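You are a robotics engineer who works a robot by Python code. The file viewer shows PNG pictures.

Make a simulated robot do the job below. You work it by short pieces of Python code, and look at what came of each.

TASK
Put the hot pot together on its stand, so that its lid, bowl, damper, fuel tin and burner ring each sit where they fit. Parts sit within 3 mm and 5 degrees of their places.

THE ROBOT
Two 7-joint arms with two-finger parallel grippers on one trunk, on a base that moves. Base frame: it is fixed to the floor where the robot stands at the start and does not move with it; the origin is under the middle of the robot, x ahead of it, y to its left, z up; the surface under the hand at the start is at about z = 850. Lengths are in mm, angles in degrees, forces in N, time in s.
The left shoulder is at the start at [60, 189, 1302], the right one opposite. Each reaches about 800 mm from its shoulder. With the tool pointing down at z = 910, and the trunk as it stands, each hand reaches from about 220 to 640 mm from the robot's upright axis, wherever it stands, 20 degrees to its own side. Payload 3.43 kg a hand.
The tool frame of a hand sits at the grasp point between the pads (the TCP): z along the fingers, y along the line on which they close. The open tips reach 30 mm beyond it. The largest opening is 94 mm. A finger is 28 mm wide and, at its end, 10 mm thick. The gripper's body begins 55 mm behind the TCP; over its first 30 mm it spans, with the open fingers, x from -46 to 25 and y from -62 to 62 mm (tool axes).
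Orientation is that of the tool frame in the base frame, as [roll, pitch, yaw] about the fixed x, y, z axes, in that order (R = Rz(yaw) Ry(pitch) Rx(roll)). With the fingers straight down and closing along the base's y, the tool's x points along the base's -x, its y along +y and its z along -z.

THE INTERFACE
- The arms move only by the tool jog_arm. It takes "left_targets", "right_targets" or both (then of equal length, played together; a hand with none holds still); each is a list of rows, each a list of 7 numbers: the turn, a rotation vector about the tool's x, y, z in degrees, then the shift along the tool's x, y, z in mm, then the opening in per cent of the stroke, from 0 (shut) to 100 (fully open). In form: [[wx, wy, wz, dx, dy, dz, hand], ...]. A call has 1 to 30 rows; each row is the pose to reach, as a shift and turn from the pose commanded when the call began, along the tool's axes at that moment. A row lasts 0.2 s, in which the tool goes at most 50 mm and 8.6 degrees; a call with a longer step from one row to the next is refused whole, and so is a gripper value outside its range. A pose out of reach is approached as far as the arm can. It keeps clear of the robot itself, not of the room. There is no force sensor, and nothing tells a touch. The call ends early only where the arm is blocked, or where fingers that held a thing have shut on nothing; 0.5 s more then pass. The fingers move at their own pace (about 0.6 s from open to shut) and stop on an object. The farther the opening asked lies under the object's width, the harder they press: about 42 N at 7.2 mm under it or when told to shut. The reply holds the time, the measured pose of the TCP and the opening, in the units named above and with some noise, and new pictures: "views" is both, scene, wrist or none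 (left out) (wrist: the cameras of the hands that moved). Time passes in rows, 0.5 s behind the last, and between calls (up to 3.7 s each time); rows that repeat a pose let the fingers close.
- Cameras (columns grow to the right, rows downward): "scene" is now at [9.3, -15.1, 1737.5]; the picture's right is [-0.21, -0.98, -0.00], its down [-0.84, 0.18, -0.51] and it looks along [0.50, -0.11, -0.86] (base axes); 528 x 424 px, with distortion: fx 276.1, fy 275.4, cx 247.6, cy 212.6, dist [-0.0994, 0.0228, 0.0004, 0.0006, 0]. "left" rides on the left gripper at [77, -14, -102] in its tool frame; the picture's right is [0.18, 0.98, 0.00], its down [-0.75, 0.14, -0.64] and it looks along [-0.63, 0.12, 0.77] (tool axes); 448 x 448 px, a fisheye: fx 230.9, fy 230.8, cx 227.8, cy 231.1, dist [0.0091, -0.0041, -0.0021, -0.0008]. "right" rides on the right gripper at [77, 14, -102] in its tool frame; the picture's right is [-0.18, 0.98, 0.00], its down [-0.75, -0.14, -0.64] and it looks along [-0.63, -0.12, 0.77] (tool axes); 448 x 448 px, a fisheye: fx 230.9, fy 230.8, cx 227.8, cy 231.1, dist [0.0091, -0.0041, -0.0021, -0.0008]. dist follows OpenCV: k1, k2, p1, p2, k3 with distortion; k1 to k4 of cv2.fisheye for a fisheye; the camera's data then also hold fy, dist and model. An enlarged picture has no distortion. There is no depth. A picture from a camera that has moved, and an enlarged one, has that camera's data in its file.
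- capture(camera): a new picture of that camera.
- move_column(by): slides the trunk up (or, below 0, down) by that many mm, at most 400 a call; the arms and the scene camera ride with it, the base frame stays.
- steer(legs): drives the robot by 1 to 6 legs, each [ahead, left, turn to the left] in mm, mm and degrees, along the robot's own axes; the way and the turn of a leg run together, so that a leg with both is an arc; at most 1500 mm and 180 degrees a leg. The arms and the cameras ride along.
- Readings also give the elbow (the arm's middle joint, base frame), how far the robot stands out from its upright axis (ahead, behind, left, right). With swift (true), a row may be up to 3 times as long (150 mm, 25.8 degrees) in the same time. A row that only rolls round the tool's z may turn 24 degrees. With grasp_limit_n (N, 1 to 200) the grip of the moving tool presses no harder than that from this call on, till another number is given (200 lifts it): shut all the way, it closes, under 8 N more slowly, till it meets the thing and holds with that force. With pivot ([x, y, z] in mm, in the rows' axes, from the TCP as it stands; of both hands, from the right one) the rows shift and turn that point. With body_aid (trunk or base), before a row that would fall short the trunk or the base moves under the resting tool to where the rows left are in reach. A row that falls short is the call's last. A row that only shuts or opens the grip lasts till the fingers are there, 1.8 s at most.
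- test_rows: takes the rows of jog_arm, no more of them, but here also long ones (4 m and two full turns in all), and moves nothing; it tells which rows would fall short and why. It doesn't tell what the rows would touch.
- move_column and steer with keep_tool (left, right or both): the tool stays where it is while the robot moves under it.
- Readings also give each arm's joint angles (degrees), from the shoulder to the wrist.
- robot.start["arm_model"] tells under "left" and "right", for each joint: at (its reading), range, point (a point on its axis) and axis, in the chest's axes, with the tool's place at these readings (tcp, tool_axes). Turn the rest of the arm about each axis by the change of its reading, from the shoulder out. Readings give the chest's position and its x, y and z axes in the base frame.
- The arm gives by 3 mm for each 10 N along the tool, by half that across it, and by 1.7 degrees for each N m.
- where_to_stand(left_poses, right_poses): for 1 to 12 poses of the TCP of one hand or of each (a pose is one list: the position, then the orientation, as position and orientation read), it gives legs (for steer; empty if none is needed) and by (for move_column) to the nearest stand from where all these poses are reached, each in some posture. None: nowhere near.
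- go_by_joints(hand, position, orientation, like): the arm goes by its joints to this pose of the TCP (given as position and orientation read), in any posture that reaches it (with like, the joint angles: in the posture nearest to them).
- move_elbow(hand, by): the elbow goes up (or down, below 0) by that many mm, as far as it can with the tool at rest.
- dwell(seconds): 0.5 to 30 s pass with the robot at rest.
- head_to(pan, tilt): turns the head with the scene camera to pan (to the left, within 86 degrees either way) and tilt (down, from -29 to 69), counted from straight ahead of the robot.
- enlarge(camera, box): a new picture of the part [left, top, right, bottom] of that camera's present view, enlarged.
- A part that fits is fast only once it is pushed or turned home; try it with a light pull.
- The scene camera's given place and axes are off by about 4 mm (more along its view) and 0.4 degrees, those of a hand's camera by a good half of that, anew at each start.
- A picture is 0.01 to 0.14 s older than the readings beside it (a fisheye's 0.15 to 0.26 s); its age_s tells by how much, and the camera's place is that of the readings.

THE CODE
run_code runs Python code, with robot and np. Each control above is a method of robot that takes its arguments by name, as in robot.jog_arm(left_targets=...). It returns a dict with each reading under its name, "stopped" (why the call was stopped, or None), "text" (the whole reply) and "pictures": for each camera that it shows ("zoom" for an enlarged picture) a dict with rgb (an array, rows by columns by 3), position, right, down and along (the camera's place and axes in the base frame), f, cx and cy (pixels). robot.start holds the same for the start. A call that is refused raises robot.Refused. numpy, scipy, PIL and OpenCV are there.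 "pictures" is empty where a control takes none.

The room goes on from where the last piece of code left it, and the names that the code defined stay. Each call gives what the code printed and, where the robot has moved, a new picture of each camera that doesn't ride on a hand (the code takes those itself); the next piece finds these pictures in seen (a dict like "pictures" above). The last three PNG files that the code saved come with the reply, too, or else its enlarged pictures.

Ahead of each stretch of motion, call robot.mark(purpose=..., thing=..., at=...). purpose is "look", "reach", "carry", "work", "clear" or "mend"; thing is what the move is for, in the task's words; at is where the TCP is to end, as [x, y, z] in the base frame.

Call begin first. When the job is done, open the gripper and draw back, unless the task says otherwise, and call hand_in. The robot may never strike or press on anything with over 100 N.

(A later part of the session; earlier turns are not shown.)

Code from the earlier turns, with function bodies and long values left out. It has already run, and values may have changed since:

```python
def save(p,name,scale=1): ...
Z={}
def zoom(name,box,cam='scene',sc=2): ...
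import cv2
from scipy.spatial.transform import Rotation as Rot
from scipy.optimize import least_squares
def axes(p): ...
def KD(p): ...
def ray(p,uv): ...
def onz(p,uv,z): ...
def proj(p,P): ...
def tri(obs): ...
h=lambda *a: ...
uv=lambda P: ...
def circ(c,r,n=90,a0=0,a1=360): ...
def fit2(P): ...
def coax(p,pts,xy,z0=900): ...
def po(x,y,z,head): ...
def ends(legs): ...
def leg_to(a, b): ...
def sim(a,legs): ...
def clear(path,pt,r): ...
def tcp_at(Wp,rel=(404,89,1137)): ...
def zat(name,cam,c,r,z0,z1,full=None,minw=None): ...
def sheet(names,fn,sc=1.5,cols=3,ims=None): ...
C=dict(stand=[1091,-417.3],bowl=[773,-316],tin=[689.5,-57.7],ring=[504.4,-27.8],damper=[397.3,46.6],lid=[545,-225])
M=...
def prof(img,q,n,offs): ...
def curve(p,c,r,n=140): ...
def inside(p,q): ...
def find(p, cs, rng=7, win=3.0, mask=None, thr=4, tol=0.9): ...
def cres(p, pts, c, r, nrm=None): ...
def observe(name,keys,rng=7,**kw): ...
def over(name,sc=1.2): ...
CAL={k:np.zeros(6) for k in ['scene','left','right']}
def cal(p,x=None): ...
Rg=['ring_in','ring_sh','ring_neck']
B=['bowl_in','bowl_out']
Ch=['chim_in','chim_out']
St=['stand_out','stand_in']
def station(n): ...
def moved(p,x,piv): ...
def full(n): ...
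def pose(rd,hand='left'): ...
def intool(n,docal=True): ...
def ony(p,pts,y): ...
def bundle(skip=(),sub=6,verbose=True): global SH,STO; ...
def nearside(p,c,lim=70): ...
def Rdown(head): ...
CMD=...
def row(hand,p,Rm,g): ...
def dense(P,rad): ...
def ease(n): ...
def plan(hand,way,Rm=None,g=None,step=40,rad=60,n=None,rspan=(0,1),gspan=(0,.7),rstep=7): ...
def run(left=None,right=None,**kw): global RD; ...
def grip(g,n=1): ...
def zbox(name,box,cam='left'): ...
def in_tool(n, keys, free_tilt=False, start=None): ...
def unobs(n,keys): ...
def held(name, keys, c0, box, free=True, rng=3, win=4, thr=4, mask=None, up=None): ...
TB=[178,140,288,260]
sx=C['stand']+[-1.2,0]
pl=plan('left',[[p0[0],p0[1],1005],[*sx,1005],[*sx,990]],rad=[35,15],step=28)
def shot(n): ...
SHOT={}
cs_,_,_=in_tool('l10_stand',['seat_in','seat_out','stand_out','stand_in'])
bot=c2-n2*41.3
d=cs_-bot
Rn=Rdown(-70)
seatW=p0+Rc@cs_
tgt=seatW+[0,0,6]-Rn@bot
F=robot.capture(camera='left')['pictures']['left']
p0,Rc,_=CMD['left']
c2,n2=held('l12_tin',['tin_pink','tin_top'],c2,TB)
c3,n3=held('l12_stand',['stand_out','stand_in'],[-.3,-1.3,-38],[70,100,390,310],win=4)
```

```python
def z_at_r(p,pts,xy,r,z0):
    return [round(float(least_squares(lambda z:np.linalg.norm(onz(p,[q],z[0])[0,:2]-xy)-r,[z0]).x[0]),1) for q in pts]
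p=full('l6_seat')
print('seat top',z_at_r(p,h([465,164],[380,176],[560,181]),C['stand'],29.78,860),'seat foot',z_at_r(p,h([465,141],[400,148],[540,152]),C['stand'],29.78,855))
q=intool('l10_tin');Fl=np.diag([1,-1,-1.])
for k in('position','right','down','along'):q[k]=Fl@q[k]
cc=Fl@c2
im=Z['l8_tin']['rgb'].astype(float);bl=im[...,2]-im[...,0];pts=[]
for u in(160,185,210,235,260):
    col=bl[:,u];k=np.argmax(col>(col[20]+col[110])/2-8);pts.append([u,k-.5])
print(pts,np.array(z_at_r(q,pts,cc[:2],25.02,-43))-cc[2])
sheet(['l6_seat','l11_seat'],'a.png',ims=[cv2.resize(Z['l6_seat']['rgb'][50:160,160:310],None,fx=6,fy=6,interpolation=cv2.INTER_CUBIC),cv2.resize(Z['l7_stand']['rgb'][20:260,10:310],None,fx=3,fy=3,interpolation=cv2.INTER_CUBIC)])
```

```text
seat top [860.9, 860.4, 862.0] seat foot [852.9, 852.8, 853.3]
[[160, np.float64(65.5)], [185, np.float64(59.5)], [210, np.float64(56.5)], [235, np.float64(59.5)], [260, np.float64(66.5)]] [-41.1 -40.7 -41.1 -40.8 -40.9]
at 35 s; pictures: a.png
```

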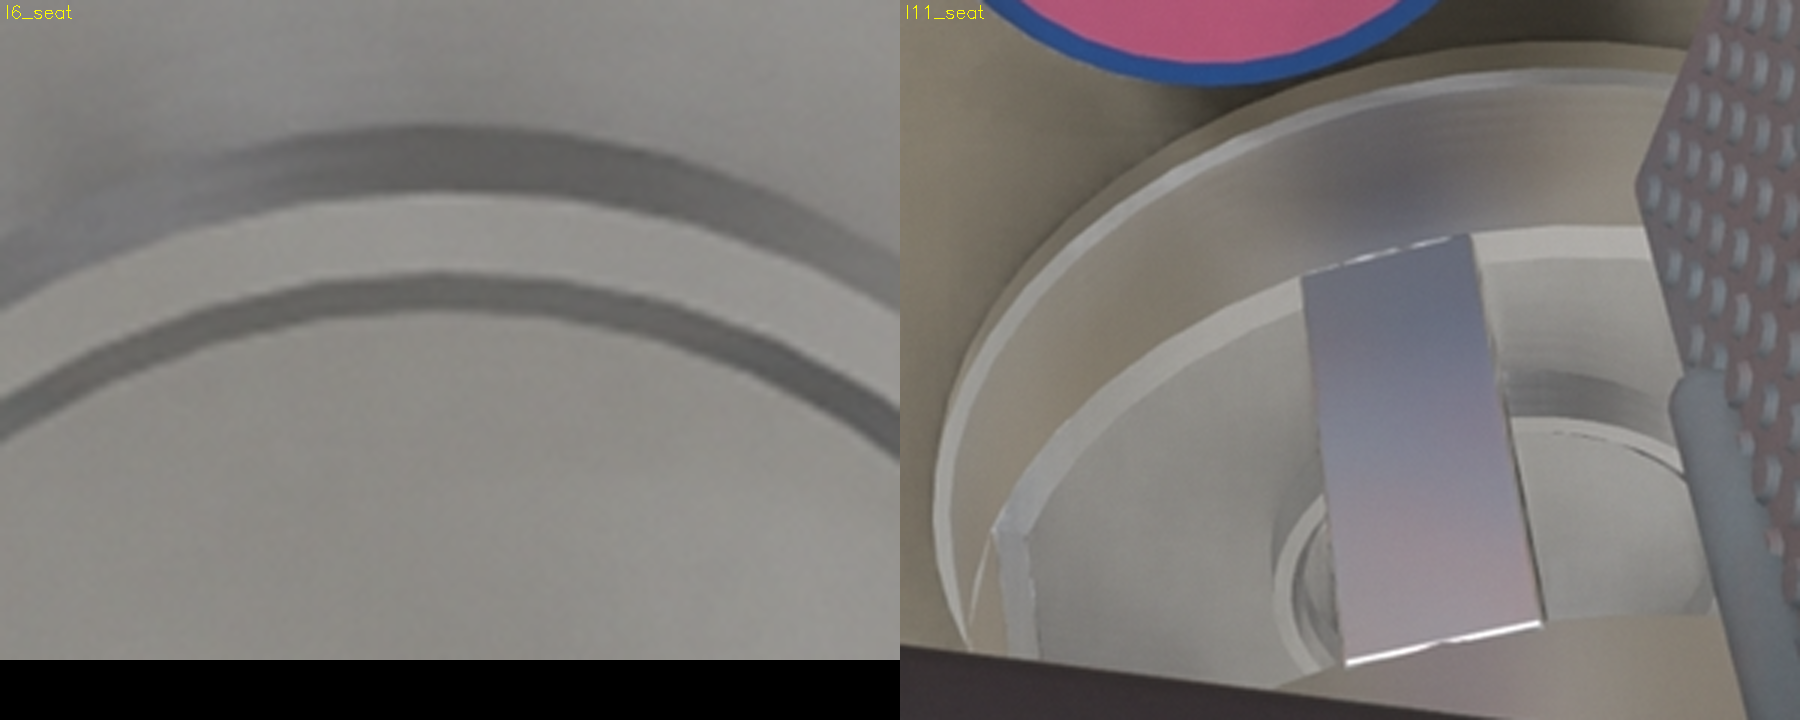

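```python
p=full('l7_stand');g=lambda *a:(np.array(a,float)+[.5-900,.5])/3-.5+[10,20]
print('seat top',z_at_r(p,g([1530,417],[1600,425],[1650,445],[1275,570],[1300,510],[1300,650]),C['stand'],29.78,860))
print('seat foot',z_at_r(p,g([1530,370],[1600,379]),C['stand'],29.78,860))
a=coax(p,g([1570,68],[1400,85],[1250,135],[1100,220],[980,350],[933,500],[945,600]),C['stand']);print('plate top',a)
print('plate bottom',z_at_r(p,g([1570,41],[1450,48],[1370,64]),C['stand'],a[0][1],850))
print('tin bottom',M['stand_out'][1]-78.6, 'tinB top',M['tinB_top'])
print(z_at_r(full('l11_seat'),h([394,384]),C['stand'],29.78,860),z_at_r(full('l11_seat'),h([200,418],[560,398]),C['stand'],29.78,860))
p=full('s4_stand');g2=lambda *a:(np.array(a,float)+.5)/1.7-.5
print('s4 seat top',coax(p,g2([383,415],[410,363],[480,333],[530,343],[420,470],[470,483],[530,470]),C['stand']))
p=full('l3_stand');g2=lambda *a:(np.array(a,float)-[1164,582]+.5)/1.3-.5
print('l3 seat top',coax(p,g2([1345,930],[1352,902],[1375,958],[1410,955],[1450,817],[1500,802],[1535,812],[1544,835]),C['stand']))
```

```text
seat top [864.1, 864.7, 865.9, 862.3, 862.3, 860.9]
seat foot [856.1, 856.5]
plate top (array([856.66,  72.5 ]), np.float64(0.21864373427744965))
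plate bottom [851.6, 851.3, 851.3]
tin bottom 856.5968211474675 tinB top ('tinB', np.float64(893.9174263109414), np.float64(24.825162375860383))
[864.6] [859.8, 857.5]
s4 seat top (array([862.5 ,  29.62]), np.float64(2.0740503905287255))
l3 seat top (array([862.97,  29.39]), np.float64(0.2650504997035519))
at 35 s; pictures: none, as the robot has not moved
```

```python
p0,Rc,_=CMD['left']
robot.mark(purpose='clear',thing='fuel tin',at=[1079,-415,1000])
way=[[p0[0],p0[1],1010],[830,-185,1010],[*C['ring'],985],[*C['ring'],930]]
CM0=list(CMD['left']);rel=[(p0+[0,0,3],Rc,0),(p0+[0,0,3],Rc,61)]
r=run(rel)
print(held('l13_tin',['tin_pink','tin_top'],c2,TB))
robot.mark(purpose='reach',thing='burner ring',at=[502,-30,892])
pl=plan('left',way,rad=[35,150,55],step=42);print(len(pl),[x[0].round().tolist() for x in pl[:9]])
assert r['left_grip_width']>55
r=run(pl)
F=robot.capture(camera='left')['pictures']['left'];save(F,'a.png',1.5)
zat('l14_ring','left',C['ring'],34,850,876,F);observe('l14_ring',Rg,4,win=4)
print(in_tool('l14_ring',Rg),in_tool('l14_ring',Rg,True))
zat('l14_damper','left',C['damper'],36,850,890,F);zat('s14_stand','scene',C['stand'],76,850,936)
sheet(['l14_ring','l14_damper','s14_stand'],'b.png',ims=[over(n,1.3) for n in['l14_ring','l14_damper','s14_stand']],cols=2)
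```

```text
t 35.2 stopped None pos [1080.1 -414.4  899.8] err [1.45 0.07 0.46] rot err [-0.03 -0.22  0.  ] w 56.9 chest [792.0, 189.6, 1304.8] [49.4, 77.4, 6.7, 65.6, -0.2, 30.2, 1.4]
["left joints allow a turn about the tool's z of: [170.0, -170.0]"]
l13_tin centre [-0.1  -0.97 -0.26] tilt [-0.04  0.12] rms 0.28 [140, 128]
(array([-0.1 , -0.97, -0.26]), array([-0.,  0., -1.]))
27 [[1079.0, -414.0, 906.0], [1079.0, -414.0, 918.0], [1079.0, -414.0, 934.0], [1079.0, -414.0, 956.0], [1078.0, -414.0, 983.0], [1065.0, -402.0, 1007.0], [1039.0, -378.0, 1010.0], [1009.0, -350.0, 1010.0], [979.0, -322.0, 1010.0]]
t 41.7 stopped None pos [503.  -27.5 925.4] err [ 1.27  1.74 -4.6 ] rot err [-0.12 -0.26  0.  ] w 56.9 chest [787.5, 193.1, 1301.5] [-49.6, 73.4, -7.0, 96.3, -0.4, 17.4, 100.7]
["left joints allow a turn about the tool's z of: [270.0, -70.0]"]
l14_ring ring_in 138 [ 1.15 -2.4  14.1 ]
l14_ring ring_sh 140 [ 1.13 -2.37 29.63]
l14_ring ring_neck 55 [ 1.14 -2.37 18.19]
(array([-1.99, -1.76, 49.  ]), array([-0.,  0., -1.]), np.float64(0.24340221580879404)) (array([-2.  , -1.76, 49.04]), array([-0.,  0., -1.]), np.float64(0.23624792249381787))
at 42 s; pictures: scene, a.png, b.png
```

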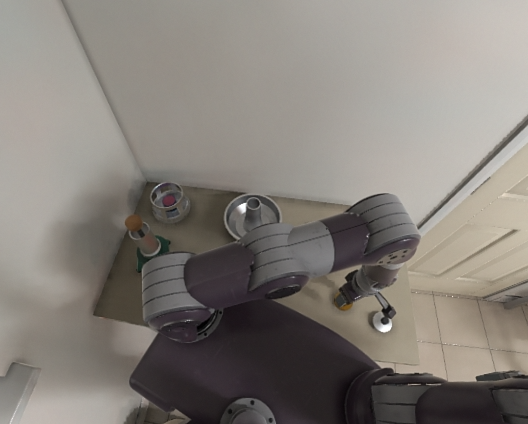

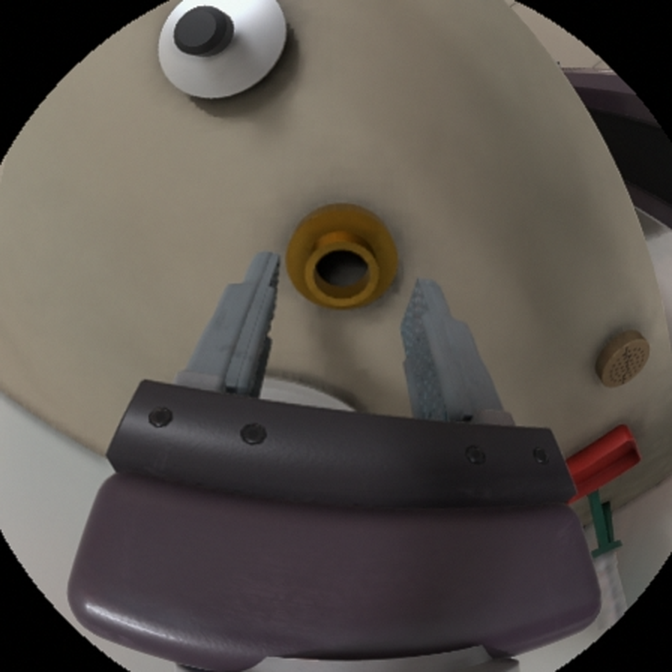

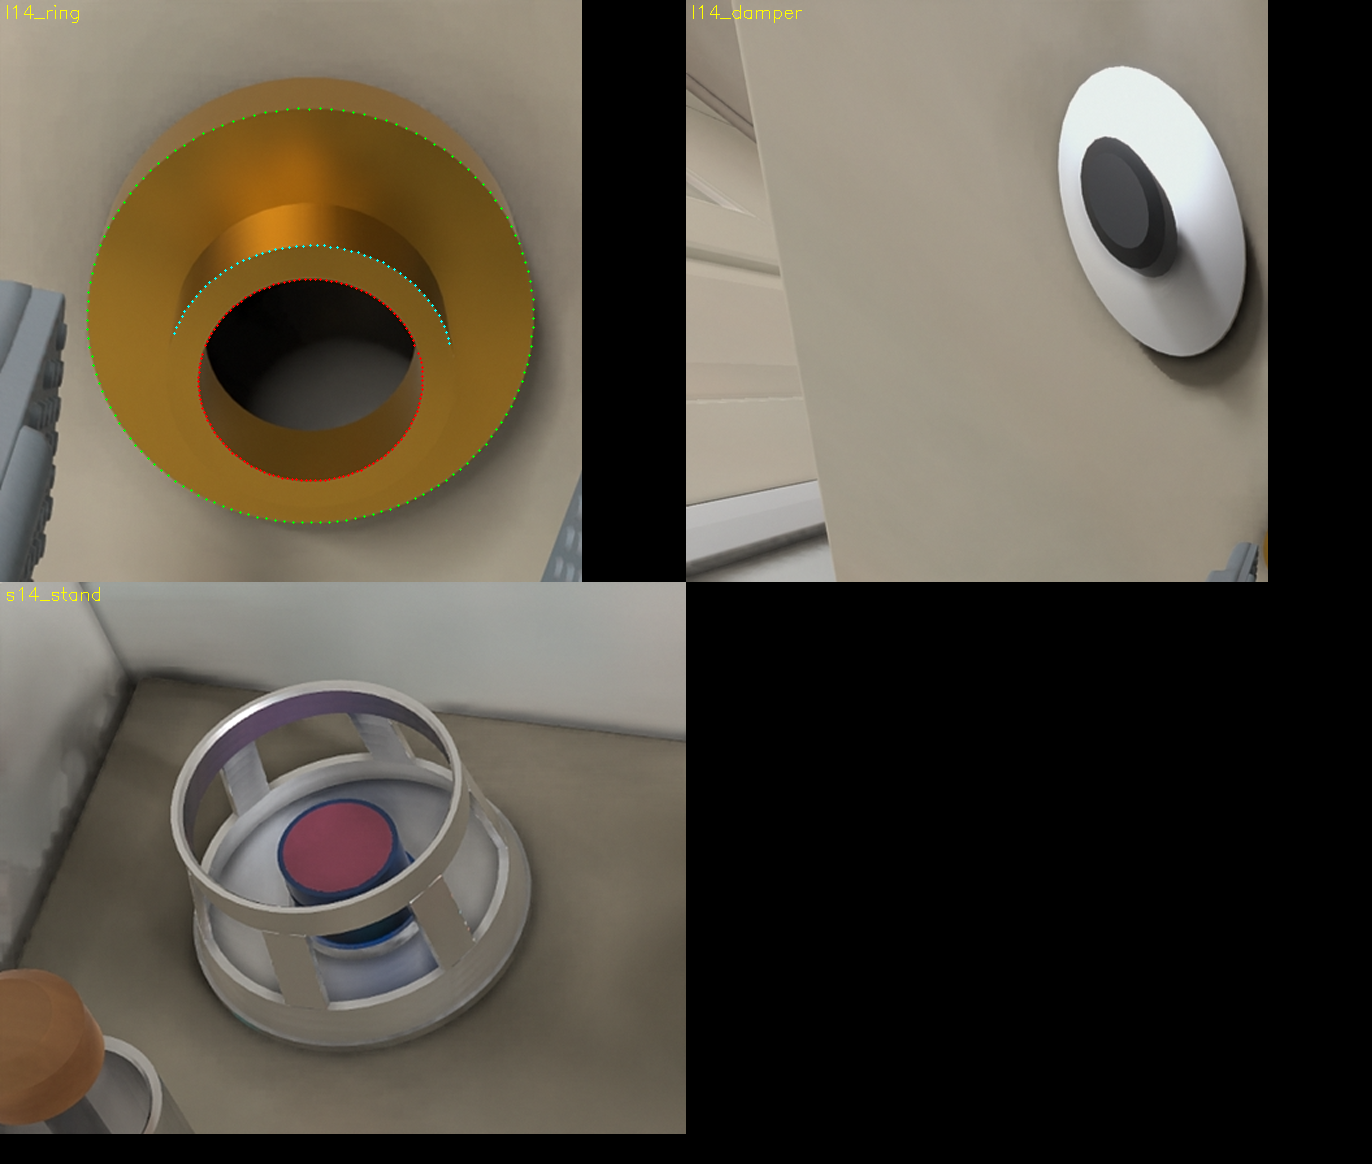

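```python
RB=[170,125,295,255]
c,_=held('l15_ring',Rg,[-2,-1.8,49],RB)
p0,Rc,_=CMD['left'];tgt=p0+Rc@(c-[1.0,-1.1,16])
r=run(plan('left',[tgt],g=52,step=14))
c,_=held('l16_ring',Rg,[1,-1.1,16],RB)
print(r['text'])
sheet(['l15_ring','l16_ring'],'a.png',ims=[Z[n]['ov'] for n in['l15_ring','l16_ring']])
```

```text
l15_ring centre [-1.99 -1.73 49.01] tilt [-0.22  0.25] rms 0.17 [138, 140, 54]
t 43.1 stopped None pos [501.7 -30.2 894.4] err [-0.46  2.07 -2.59] rot err [-0.11 -0.57 -0.1 ] w 48.2 chest [787.5, 193.1, 1301.5] [-49.3, 78.5, -6.4, 91.6, -0.4, 16.7, 100.3]
["left joints allow a turn about the tool's z of: [270.0, -70.0]"]
l16_ring centre [ 1.11 -1.7  17.32] tilt [-0.24  0.58] rms 0.24 [139, 109, 81]
time_s: 43.1
left_position: [501.7, -30.2, 894.4]
left_orientation: [179.5, 0.3, 109.9]
left_grip_width: 48.2
left_joint angles: [-49.3, 78.5, -6.4, 91.6, -0.4, 16.7, 100.3]
left_elbow: [614.5, -8.9, 1351.6]
right_position: [286.1, 262.7, 1080.3]
right_orientation: [-179.9, -0.2, 4.9]
right_grip_width: 93.9
right_joint angles: [64.3, 21.5, 25.1, 115.9, -0.5, 17.8, -9.5]
right_elbow: [400.0, 254.9, 1534.4]
left joints allow a turn about the tool's z of: [270.0, -70.0]
trunk travel left (down, up): [-875.0, 115.0]
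robot x, y, heading: [789.9, 190.5, -120.7]
stands out: [392.0, 261.0, 279.0, 524.0]
chest position: [787.5, 193.1, 1301.5]
chest axes: [[-0.5085, -0.8611, -0.001], [0.8611, -0.5085, 0.002], [-0.0022, 0.0002, 1.0]]
head pan, tilt: [28.0, 58.0]
at 43 s; pictures: scene, a.png
```

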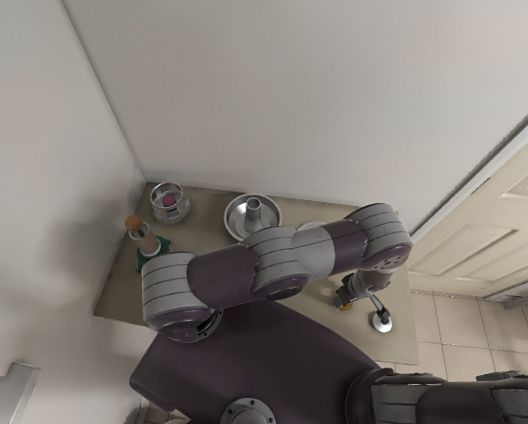

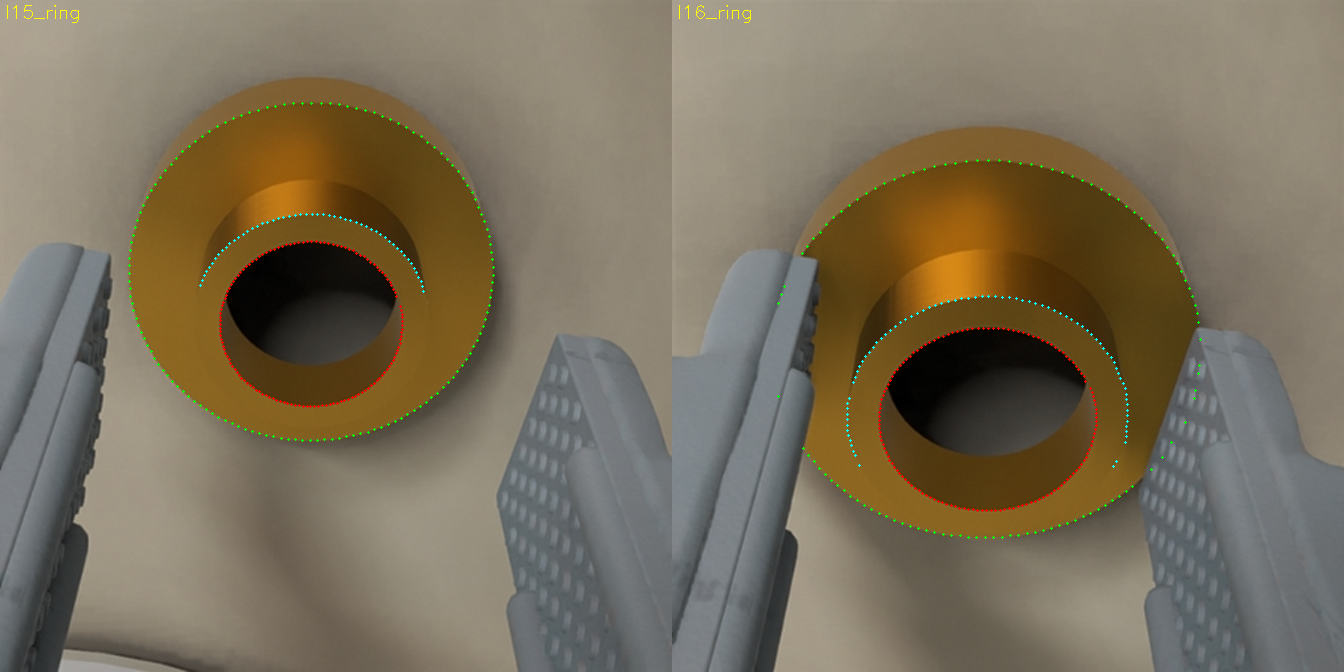

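```python
p0,Rc,_=CMD['left'];p1=p0+[0,0,.8]
r=run([(p1,Rc,45),(p1,Rc,0)])
c1,n1=held('l17_ring',Rg,c,RB)
robot.mark(purpose='carry',thing='burner ring',at=[1078,-415,931])
r=run(plan('left',[p1+[0,0,16]],step=9))
c2,n2=held('l18_ring',Rg,c1,RB)
sheet(['l17_ring','l18_ring'],'a.png',ims=[Z[n]['ov'] for n in['l17_ring','l18_ring']])
```

```text
t 44.4 stopped None pos [501.8 -30.6 894.7] err [-0.36  1.67 -3.09] rot err [-0.03 -0.22  0.  ] w 35.2 chest [787.5, 193.1, 1301.5] [-49.2, 78.3, -6.2, 91.8, 0.0, 16.3, 99.8]
["left joints allow a turn about the tool's z of: [270.0, -70.0]"]
l17_ring centre [ 1.76 -1.06 17.44] tilt [-0.08  0.32] rms 0.84 [138, 89, 73]
t 45.2 stopped None pos [503.1 -29.8 911. ] err [ 0.94  2.47 -2.79] rot err [-0.03 -0.22  0.  ] w 35.2 chest [787.6, 193.0, 1301.5] [-49.2, 75.5, -6.2, 93.9, -0.1, 17.0, 99.8]
["left joints allow a turn about the tool's z of: [270.0, -70.0]"]
l18_ring centre [ 1.77 -1.08 17.42] tilt [-0.07  0.31] rms 0.85 [139, 90, 76]
at 45 s; pictures: scene, a.png
```

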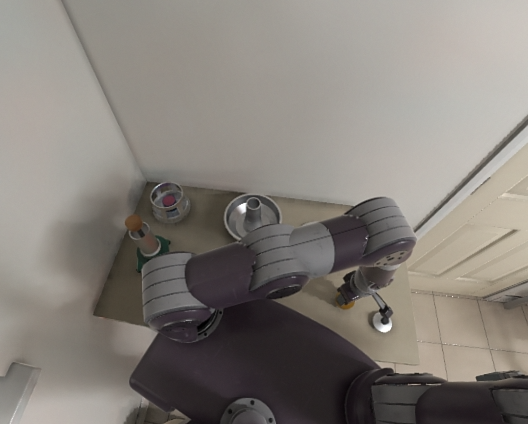

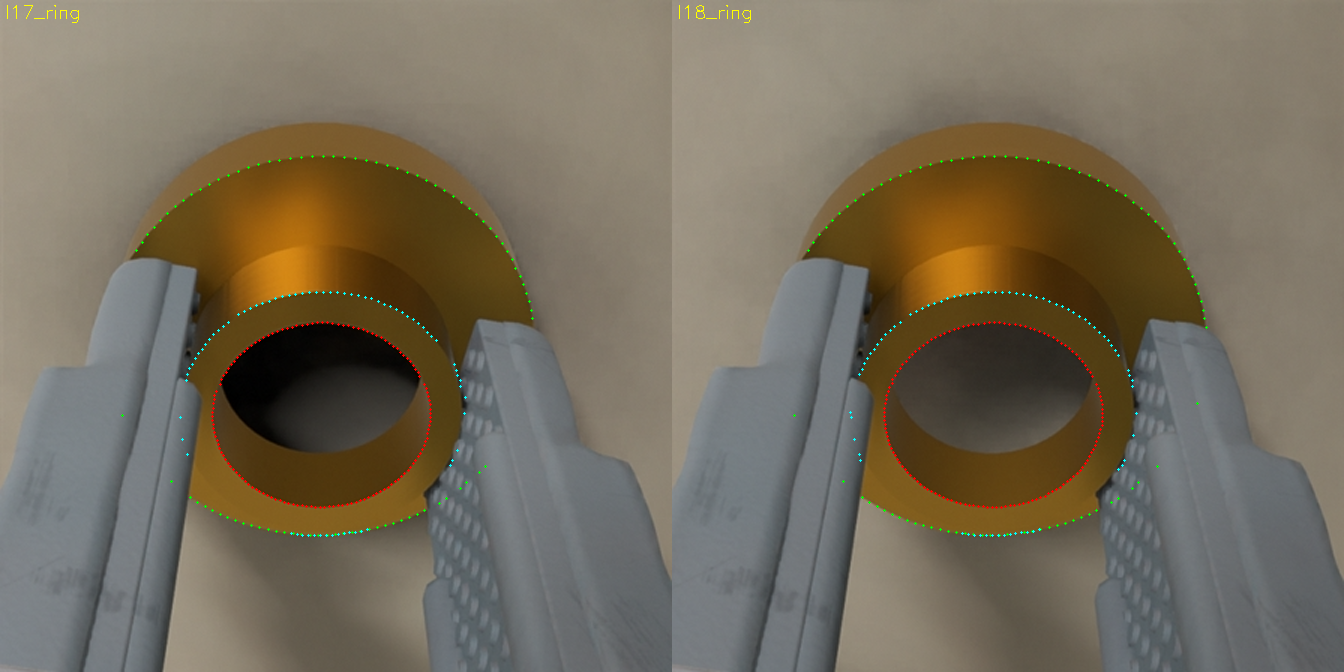

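```python
p0,Rc,_=CMD['left'];SX=np.array([1077.8,-415.1,0])
tin_off=Rc@[.34,.9,0]
xy=(SX+tin_off-Rc@c2)[:2]
pl=plan('left',[[p0[0],p0[1],955],[830,-180,995],[*xy,1003],[*xy,988]],rad=[35,150,15],step=40);print(len(pl))
r=run(pl)
if r['stopped'] is None:
    c2,n2=held('l19_ring',Rg,c2,RB)
    F=robot.capture(camera='left')['pictures']['left']
    c3,n3=held('l19_stand',St,[1,-2,50],[150,85,320,235],rng=5)
    c4,n4=held('l19_tin',['tin_pink','tin_top'],c3+[.3,.9,37.5],[195,120,270,185],rng=2,free=False)
    sheet(['l19_ring','l19_stand','l19_tin'],'a.png',cols=2,ims=[Z[n]['ov'] for n in['l19_ring','l19_stand','l19_tin']])
```

```text
25
t 52.0 stopped None pos [1078.9 -416.2  988.5] err [-1.25 -0.43  0.5 ] rot err [-0.12 -0.26  0.  ] w 35.2 chest [791.0, 190.4, 1305.6] [49.2, 70.2, -7.4, 83.7, -0.6, 33.2, 1.8]
["left joints allow a turn about the tool's z of: [170.0, -170.0]"]
l19_ring centre [ 1.69 -1.09 17.51] tilt [-0.03  0.3 ] rms 0.83 [138, 85, 71]
l19_stand centre [ 4.95 -1.33 49.64] tilt [-0.56  1.31] rms 1.03 [54, 64]
l19_tin centre [ 2.77 -1.7  90.32] tilt [-0.  0.] rms 0.32 [59, 65]
at 52 s; pictures: scene, a.png
```

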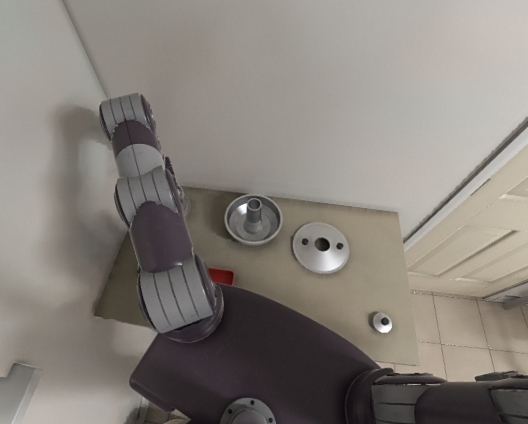

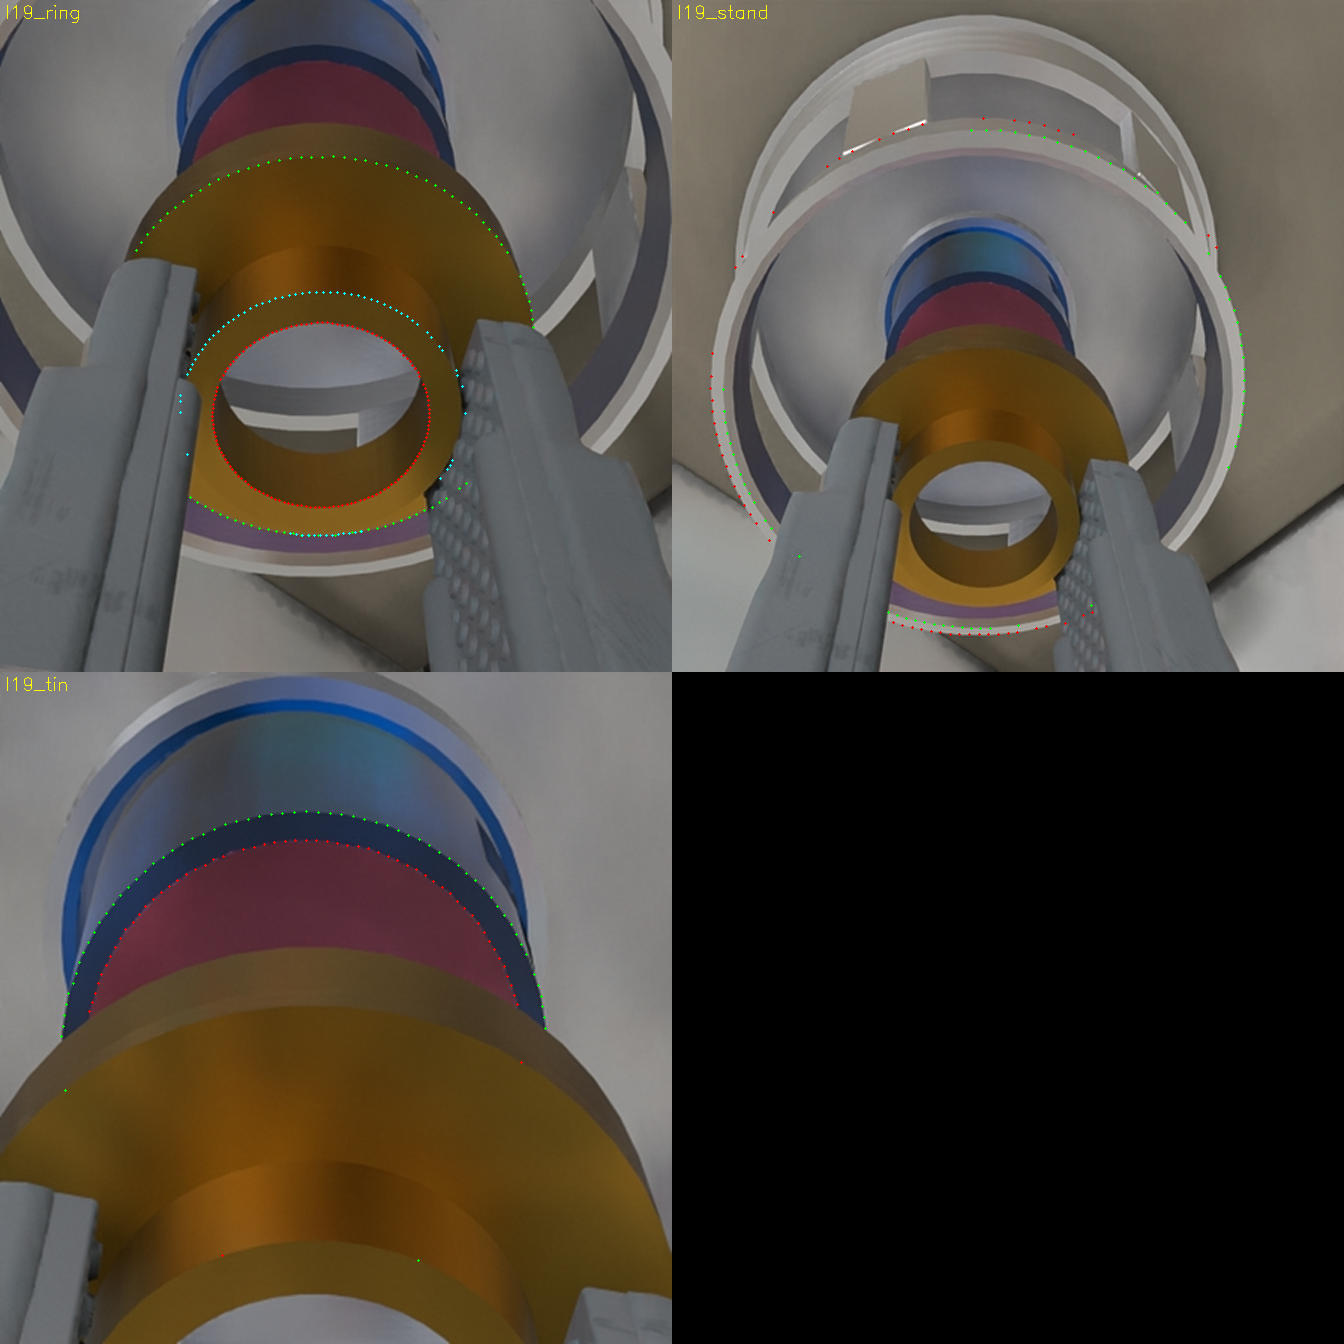

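```python
c3,n3=held('l19_stand',St,[2.5,-2.5,52.7],[150,85,320,235],rng=1.5)
d=c4-(c2+[0,0,23.7]);d[2]-=4;print(d)
p0,Rc,_=CMD['left']
r=run(plan('left',[p0+Rc@d],step=16))
c2,n2=held('l20_ring',Rg,c2,RB)
c3,n3=held('l20_stand',St,c3-d,[120,85,350,275],rng=2,win=5)
sheet(['l20_ring','l20_stand'],'a.png',cols=2,ims=[Z[n]['ov'] for n in['l20_ring','l20_stand']])
print('tin top now',c3-n3*37.7+[.34,.9,0],'ring bottom',c2-n2*23.7)
```

```text
l19_stand centre [ 2.5  -2.36 52.74] tilt [-0.29  0.38] rms 0.22 [106, 114]
[ 1.08 -0.61 45.11]
t 53.3 stopped None pos [1080.  -414.7  942.6] err [ 0.79  0.26 -0.29] rot err [-0.12 -0.26  0.  ] w 35.2 chest [790.9, 190.4, 1305.6] [49.3, 76.4, -6.0, 78.9, -0.6, 30.4, 1.7]
["left joints allow a turn about the tool's z of: [170.0, -170.0]"]
l20_ring centre [ 1.65 -1.08 17.56] tilt [-0.07  0.23] rms 0.27 [139, 88, 84]
l20_stand centre [ 0.72 -1.96  6.99] tilt [-0.14  0.41] rms 0.23 [92, 98]
tin top now [ 1.15 -1.33 44.69] ring bottom [ 1.68 -1.18 41.26]
at 53 s; pictures: scene, a.png
```

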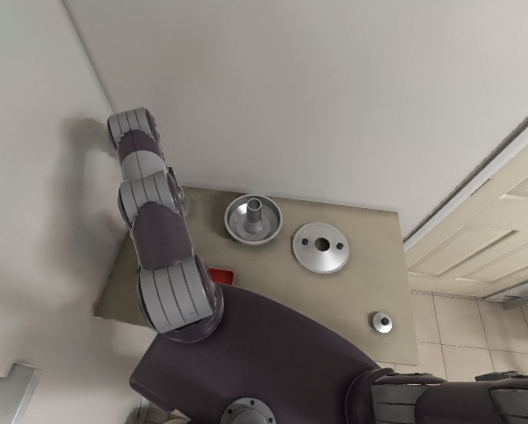

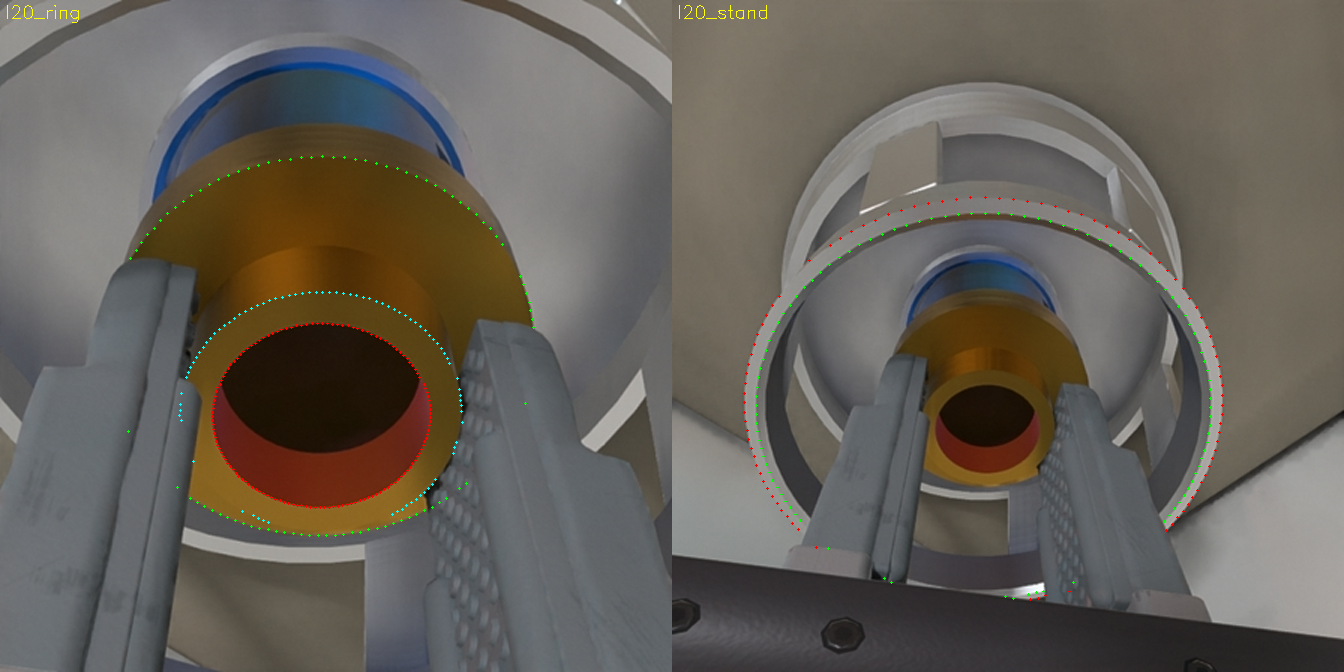

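```python
def flip(n):
    q=intool(n)
    for k in('position','right','down','along'):q[k]=Fl@q[k]
    return q
g15=lambda *a:(np.array(a,float)+.5)/1.5-.5
cc=Fl@c2;print('neck inner depth',np.array(z_at_r(flip('l19_ring'),g15([322,453]),cc[:2],13.92,-33))-cc[2],'height',np.array(z_at_r(flip('l19_ring'),g15([325,123]),cc[:2],29.35,-40))-cc[2])
p0,Rc,_=CMD['left'];d=np.array([-.4,-.1,13.])
robot.mark(purpose='work',thing='burner ring',at=(p0+Rc@d).round(1).tolist())
r=run(plan('left',[p0+Rc@d],step=5))
c2,n2=held('l21_ring',Rg,c2,RB)
c3,n3=held('l21_stand',St,c3-[-.4,-.1,10.7],[110,85,360,285],rng=2,win=5)
sheet(['l21_ring','l21_stand'],'a.png',cols=2,ims=[Z[n]['ov'] for n in['l21_ring','l21_stand']])
print('tin top now',c3-n3*37.7+[.34,.9,0],'ring bottom',c2-n2*23.7)
```

```text
neck inner depth [-13.04] height [-24.94]
t 54.3 stopped None pos [1079.9 -413.8  932.2] err [0.65 1.57 2.31] rot err [-0.12 -0.26  0.  ] w 35.2 chest [791.5, 191.6, 1307.3] [49.4, 78.3, -5.8, 77.0, -0.5, 30.2, 1.5]
["left joints allow a turn about the tool's z of: [170.0, -170.0]"]
l21_ring centre [ 1.65 -1.08 17.57] tilt [-0.13  0.3 ] rms 0.27 [138, 89, 103]
l21_stand centre [ 0.87 -2.14 -4.21] tilt [-0.18  0.4 ] rms 0.18 [85, 89]
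tin top now [ 1.33 -1.5  33.49] ring bottom [ 1.7  -1.21 41.27]
at 54 s; pictures: scene, a.png
```

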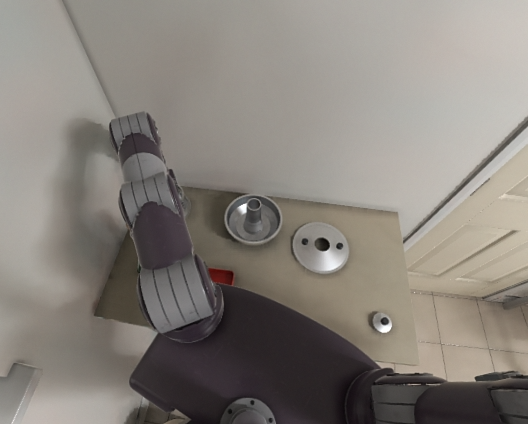

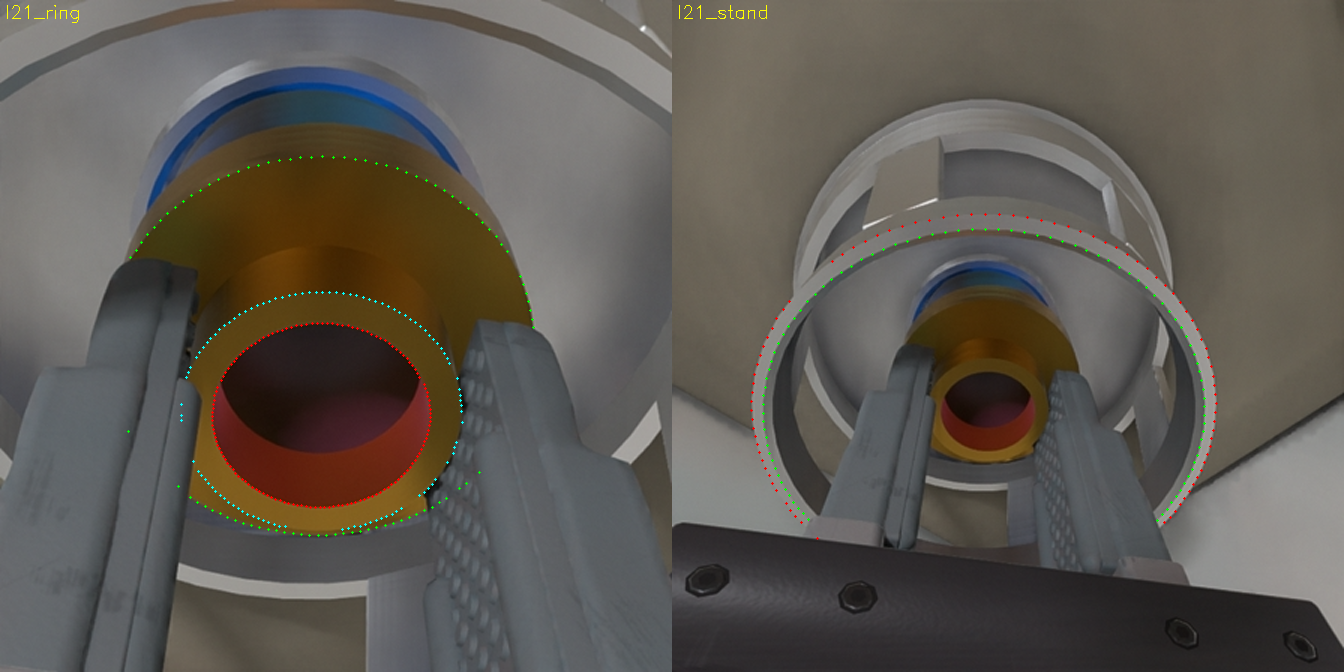

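```python
p0,Rc,_=CMD['left']
r=run(plan('left',[p0+[0,0,-3]],step=2))
c2,n2=held('l22_ring',Rg,c2,RB)
c3,n3=held('l22_stand',St,c3,[110,85,360,285],rng=2,win=5)
print('tin top now',c3-n3*37.7+[.34,.9,0],'ring top',c2)
```

```text
t 55.0 stopped None pos [1079.8 -413.9  932.1] err [0.55 1.47 5.21] rot err [-0.18 -0.38  0.  ] w 35.2 chest [790.7, 193.6, 1306.0] [49.4, 78.5, -5.9, 76.7, -0.5, 30.4, 1.6]
["left joints allow a turn about the tool's z of: [170.0, -170.0]"]
l22_ring centre [ 1.64 -1.08 17.58] tilt [-0.15  0.29] rms 0.27 [138, 88, 102]
l22_stand centre [ 0.8  -2.16 -4.27] tilt [-0.29  0.4 ] rms 0.19 [88, 89]
tin top now [ 1.33 -1.52 33.43] ring top [ 1.64 -1.08 17.58]
at 55 s; pictures: scene, 156_zoom.png, 157_zoom.png
```

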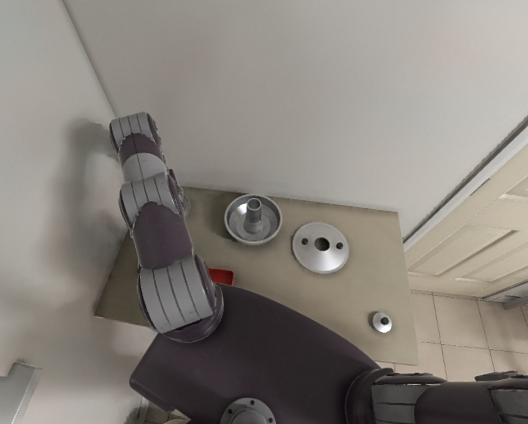

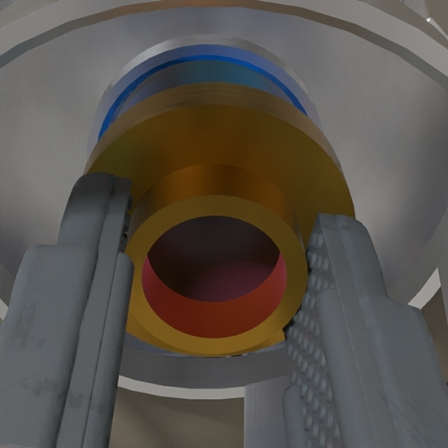

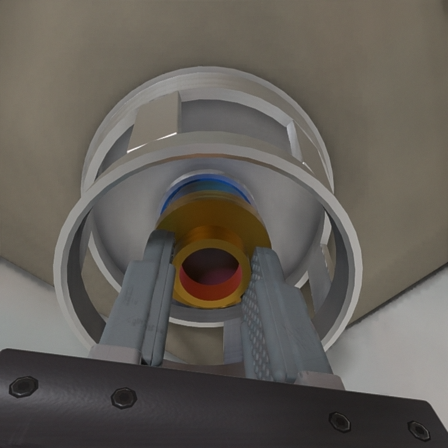

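```python
C['foot']=np.array([1082,-264.]);zat('l22_foot','left',C['foot'],15,850,860)
p0,Rc,_=CMD['left']
robot.mark(purpose='clear',thing='burner ring',at=[1079,-415,1010])
r=run([(p0+[0,0,5],Rc,0),(p0+[0,0,5],Rc,50)])
assert r['left_grip_width']>42
c2,n2=held('l23_ring',Rg,c2,RB)
robot.mark(purpose='reach',thing='bowl',at=[773,-319,993])
pl=plan('left',[[p0[0],p0[1],1045],[*C['bowl'],1075],[*C['bowl'],1052]],g=76,gspan=(.2,.7),rad=[60,22],step=40);print(len(pl))
r=run(pl)
F=robot.capture(camera='left')['pictures']['left'];save(F,'a.png',1.5)
zat('l24_chim','left',C['bowl'],30,990,1002,F);zat('l24_bowl','left',C['bowl'],104,900,920,F);zat('s24_stand','scene',C['stand'],76,850,936);zat('l24_stand','left',C['stand'],70,860,936,F)
observe('l24_chim',Ch,4,win=5);observe('l24_bowl',B,4,win=4)
print(in_tool('l24_chim',Ch),in_tool('l24_bowl',B))
ns=['l24_chim','l24_bowl','s24_stand','l24_stand','l22_foot'];sheet(ns,'b.png',ims=[over(n,1.2) for n in ns])
```

```text
t 55.8 stopped None pos [1079.  -412.9  932.1] err [-0.25  2.47  0.21] rot err [-0.18 -0.38  0.  ] w 47.1 chest [791.0, 190.7, 1305.8] [49.2, 78.0, -5.6, 77.4, -0.6, 29.9, 1.9]
["left joints allow a turn about the tool's z of: [170.0, -170.0]"]
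l23_ring centre [ 1.48 -0.07 17.01] tilt [-0.19  0.36] rms 0.26 [138, 99, 103]
15
t 59.7 stopped None pos [ 774.  -316.8 1049.2] err [ 0.8   1.16 -2.8 ] rot err [-0.27 -0.42  0.  ] w 71.0 chest [789.6, 190.8, 1306.3] [8.0, 46.0, 3.1, 109.2, -1.4, 21.5, 44.0]
["left joints allow a turn about the tool's z of: [210.0, -130.0]"]
l24_chim chim_in 140 [ 0.56 -0.64 19.84]
l24_chim chim_out 128 [ 0.57 -0.66 23.39]
l24_bowl bowl_in 130 [ 0.21 -0.86 91.94]
l24_bowl bowl_out 129 [ 0.24 -0.9  99.51]
(array([-1.4 , -1.44, 48.68]), array([-0.01,  0.01, -1.  ]), np.float64(0.38832932534082854)) (array([ -0.79,  -2.29, 131.19]), array([-0.01,  0.01, -1.  ]), np.float64(0.2367503133365125))
at 60 s; pictures: scene, a.png, b.png
```

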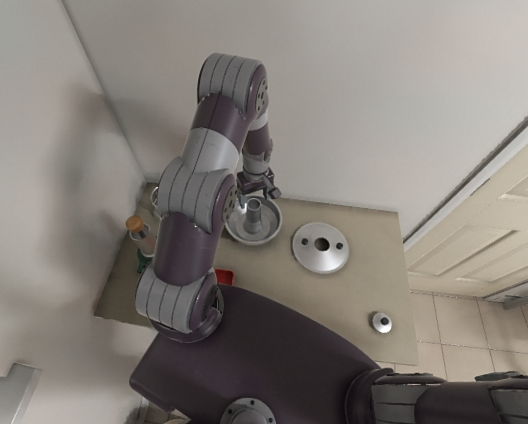

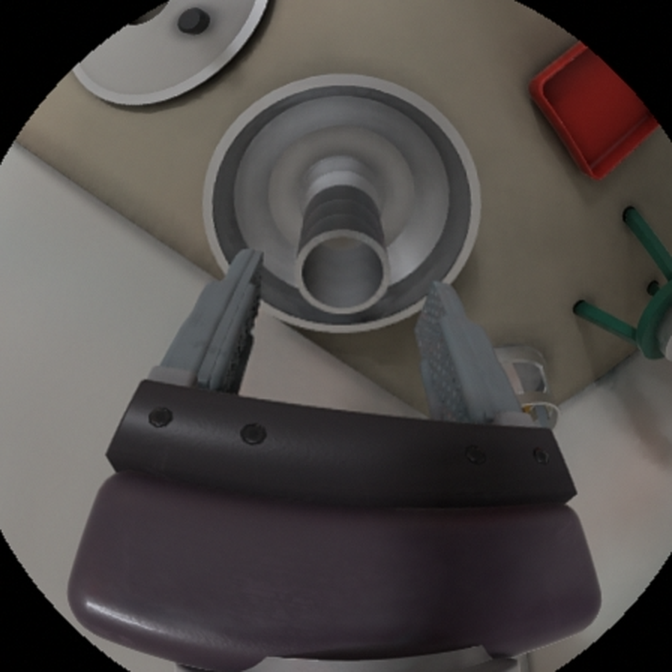

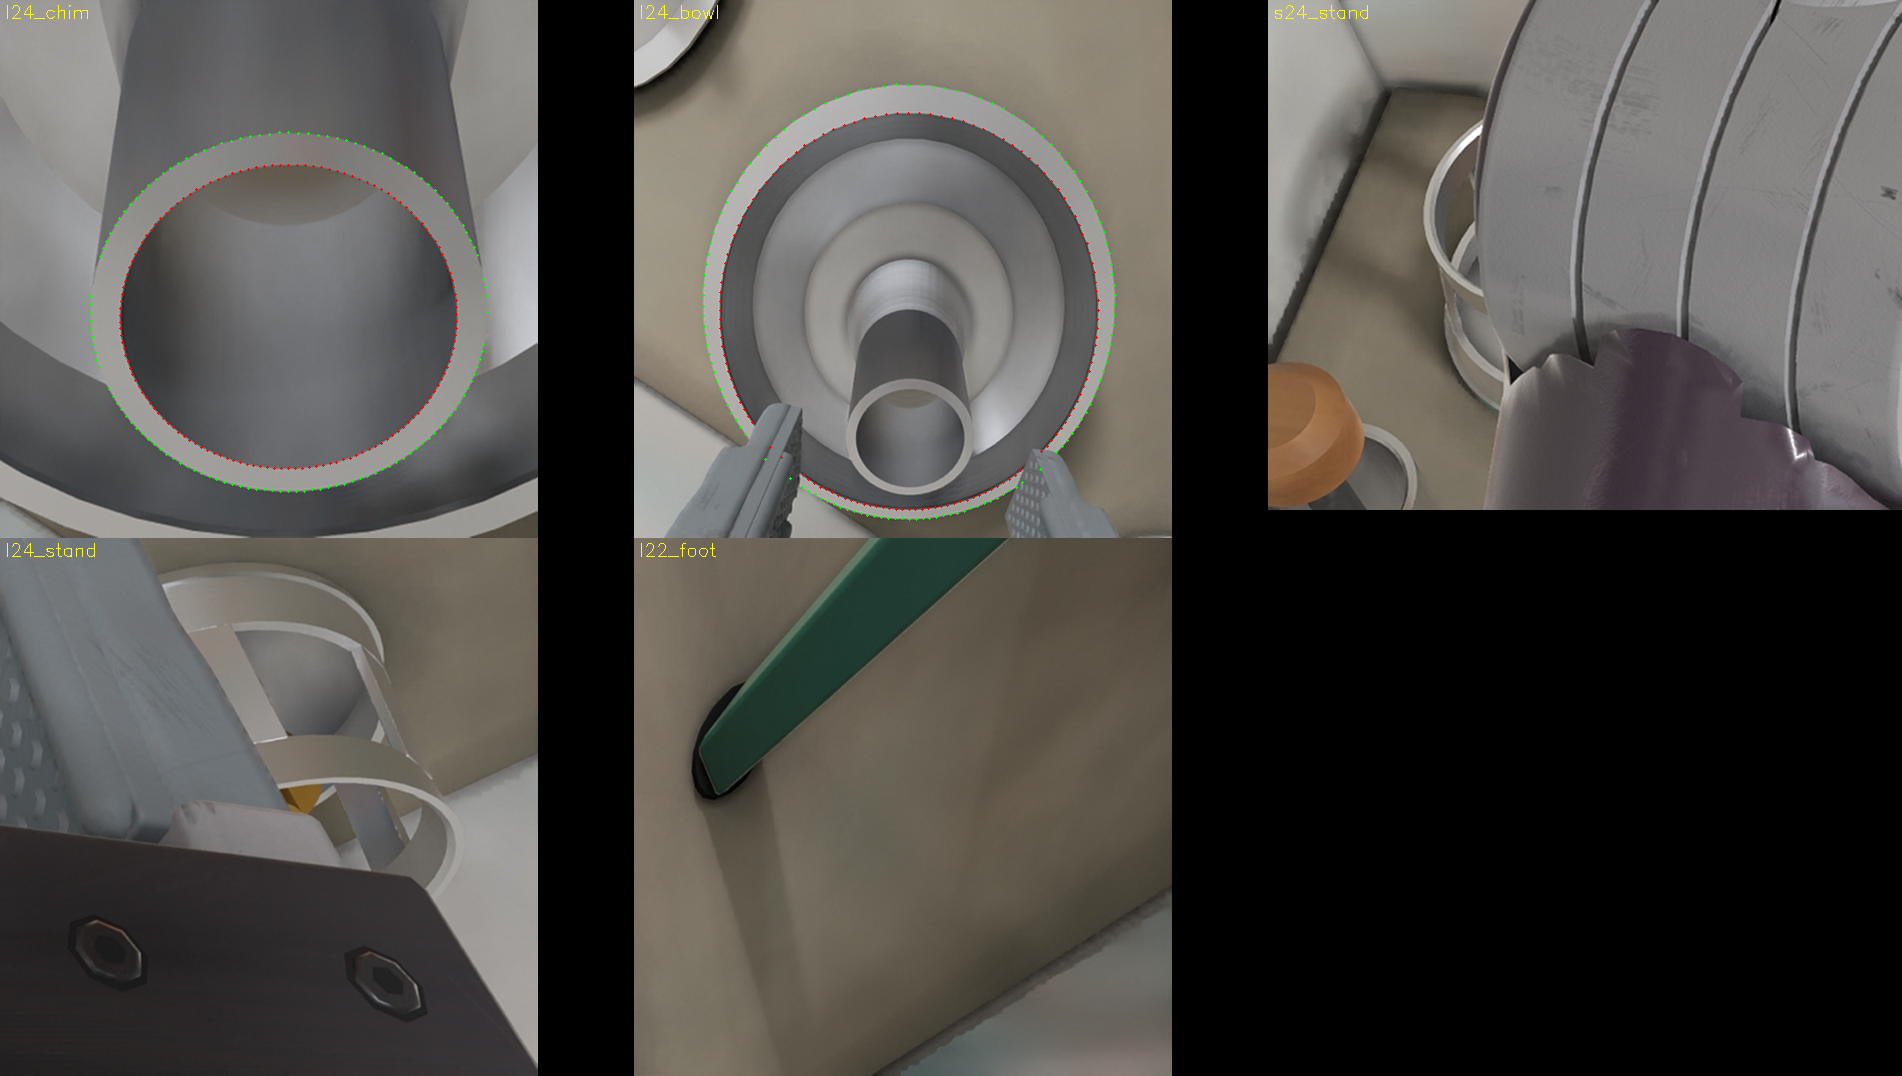

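```python
BB=[95,15,365,285];BK=Ch+B
c,n=held('l24_b',BK,[-1.4,-1.4,48.7],[125,40,335,230],rng=1.5)
CMD['left'][1]=Rot.from_rotvec(np.radians([-.18,-.33,0])).as_matrix()@CMD['left'][1]
p0,Rc,_=CMD['left'];Rn=Rdown(-70);tgt=p0+Rc@c-Rn@[2,-1.1,-8]
pl=plan('left',[[tgt[0],tgt[1],p0[2]-15],tgt],Rn,step=18,rad=10,rspan=(0,.5))
r=run(pl+[(tgt,Rn,76),(tgt,Rn,0)])
c1,n1=held('l25_b',BK,[2,-1.1,-8],BB,rng=3)
robot.mark(purpose='carry',thing='bowl',at=[1078,-415,1070])
r=run(plan('left',[tgt+[0,0,16]],step=8))
c2,n2=held('l26_b',BK,c1,BB,rng=2)
sheet(['l25_b','l26_b'],'a.png',ims=[Z[n]['ov'] for n in['l25_b','l26_b']])
```

```text
l24_b centre [-1.43 -1.53 48.96] tilt [-0.46  0.46] rms 0.19 [140, 135, 129, 128]
t 62.1 stopped None pos [ 773.9 -319.8  993.8] err [-0.35  1.69 -1.24] rot err [ 0.03 -0.09  0.1 ] w 48.8 chest [789.7, 190.5, 1306.3] [8.4, 54.2, 5.5, 103.9, -0.1, 16.3, 42.3]
["left joints allow a turn about the tool's z of: [210.0, -130.0]"]
l25_b centre [ 2.88 -1.2  -8.13] tilt [-0.07  0.11] rms 0.24 [135, 115, 105, 103]
t 63.8 stopped None pos [ 775.  -319.8 1008.8] err [ 0.75  1.69 -2.24] rot err [ 0.07 -0.19  0.1 ] w 48.8 chest [788.7, 190.9, 1307.7] [8.5, 51.6, 5.3, 105.4, -0.3, 17.8, 42.5]
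["left joints allow a turn about the tool's z of: [210.0, -130.0]"]
l26_b centre [ 2.89 -1.17 -8.11] tilt [-0.03  0.12] rms 0.22 [134, 115, 105, 100]
at 64 s; pictures: scene, a.png
```

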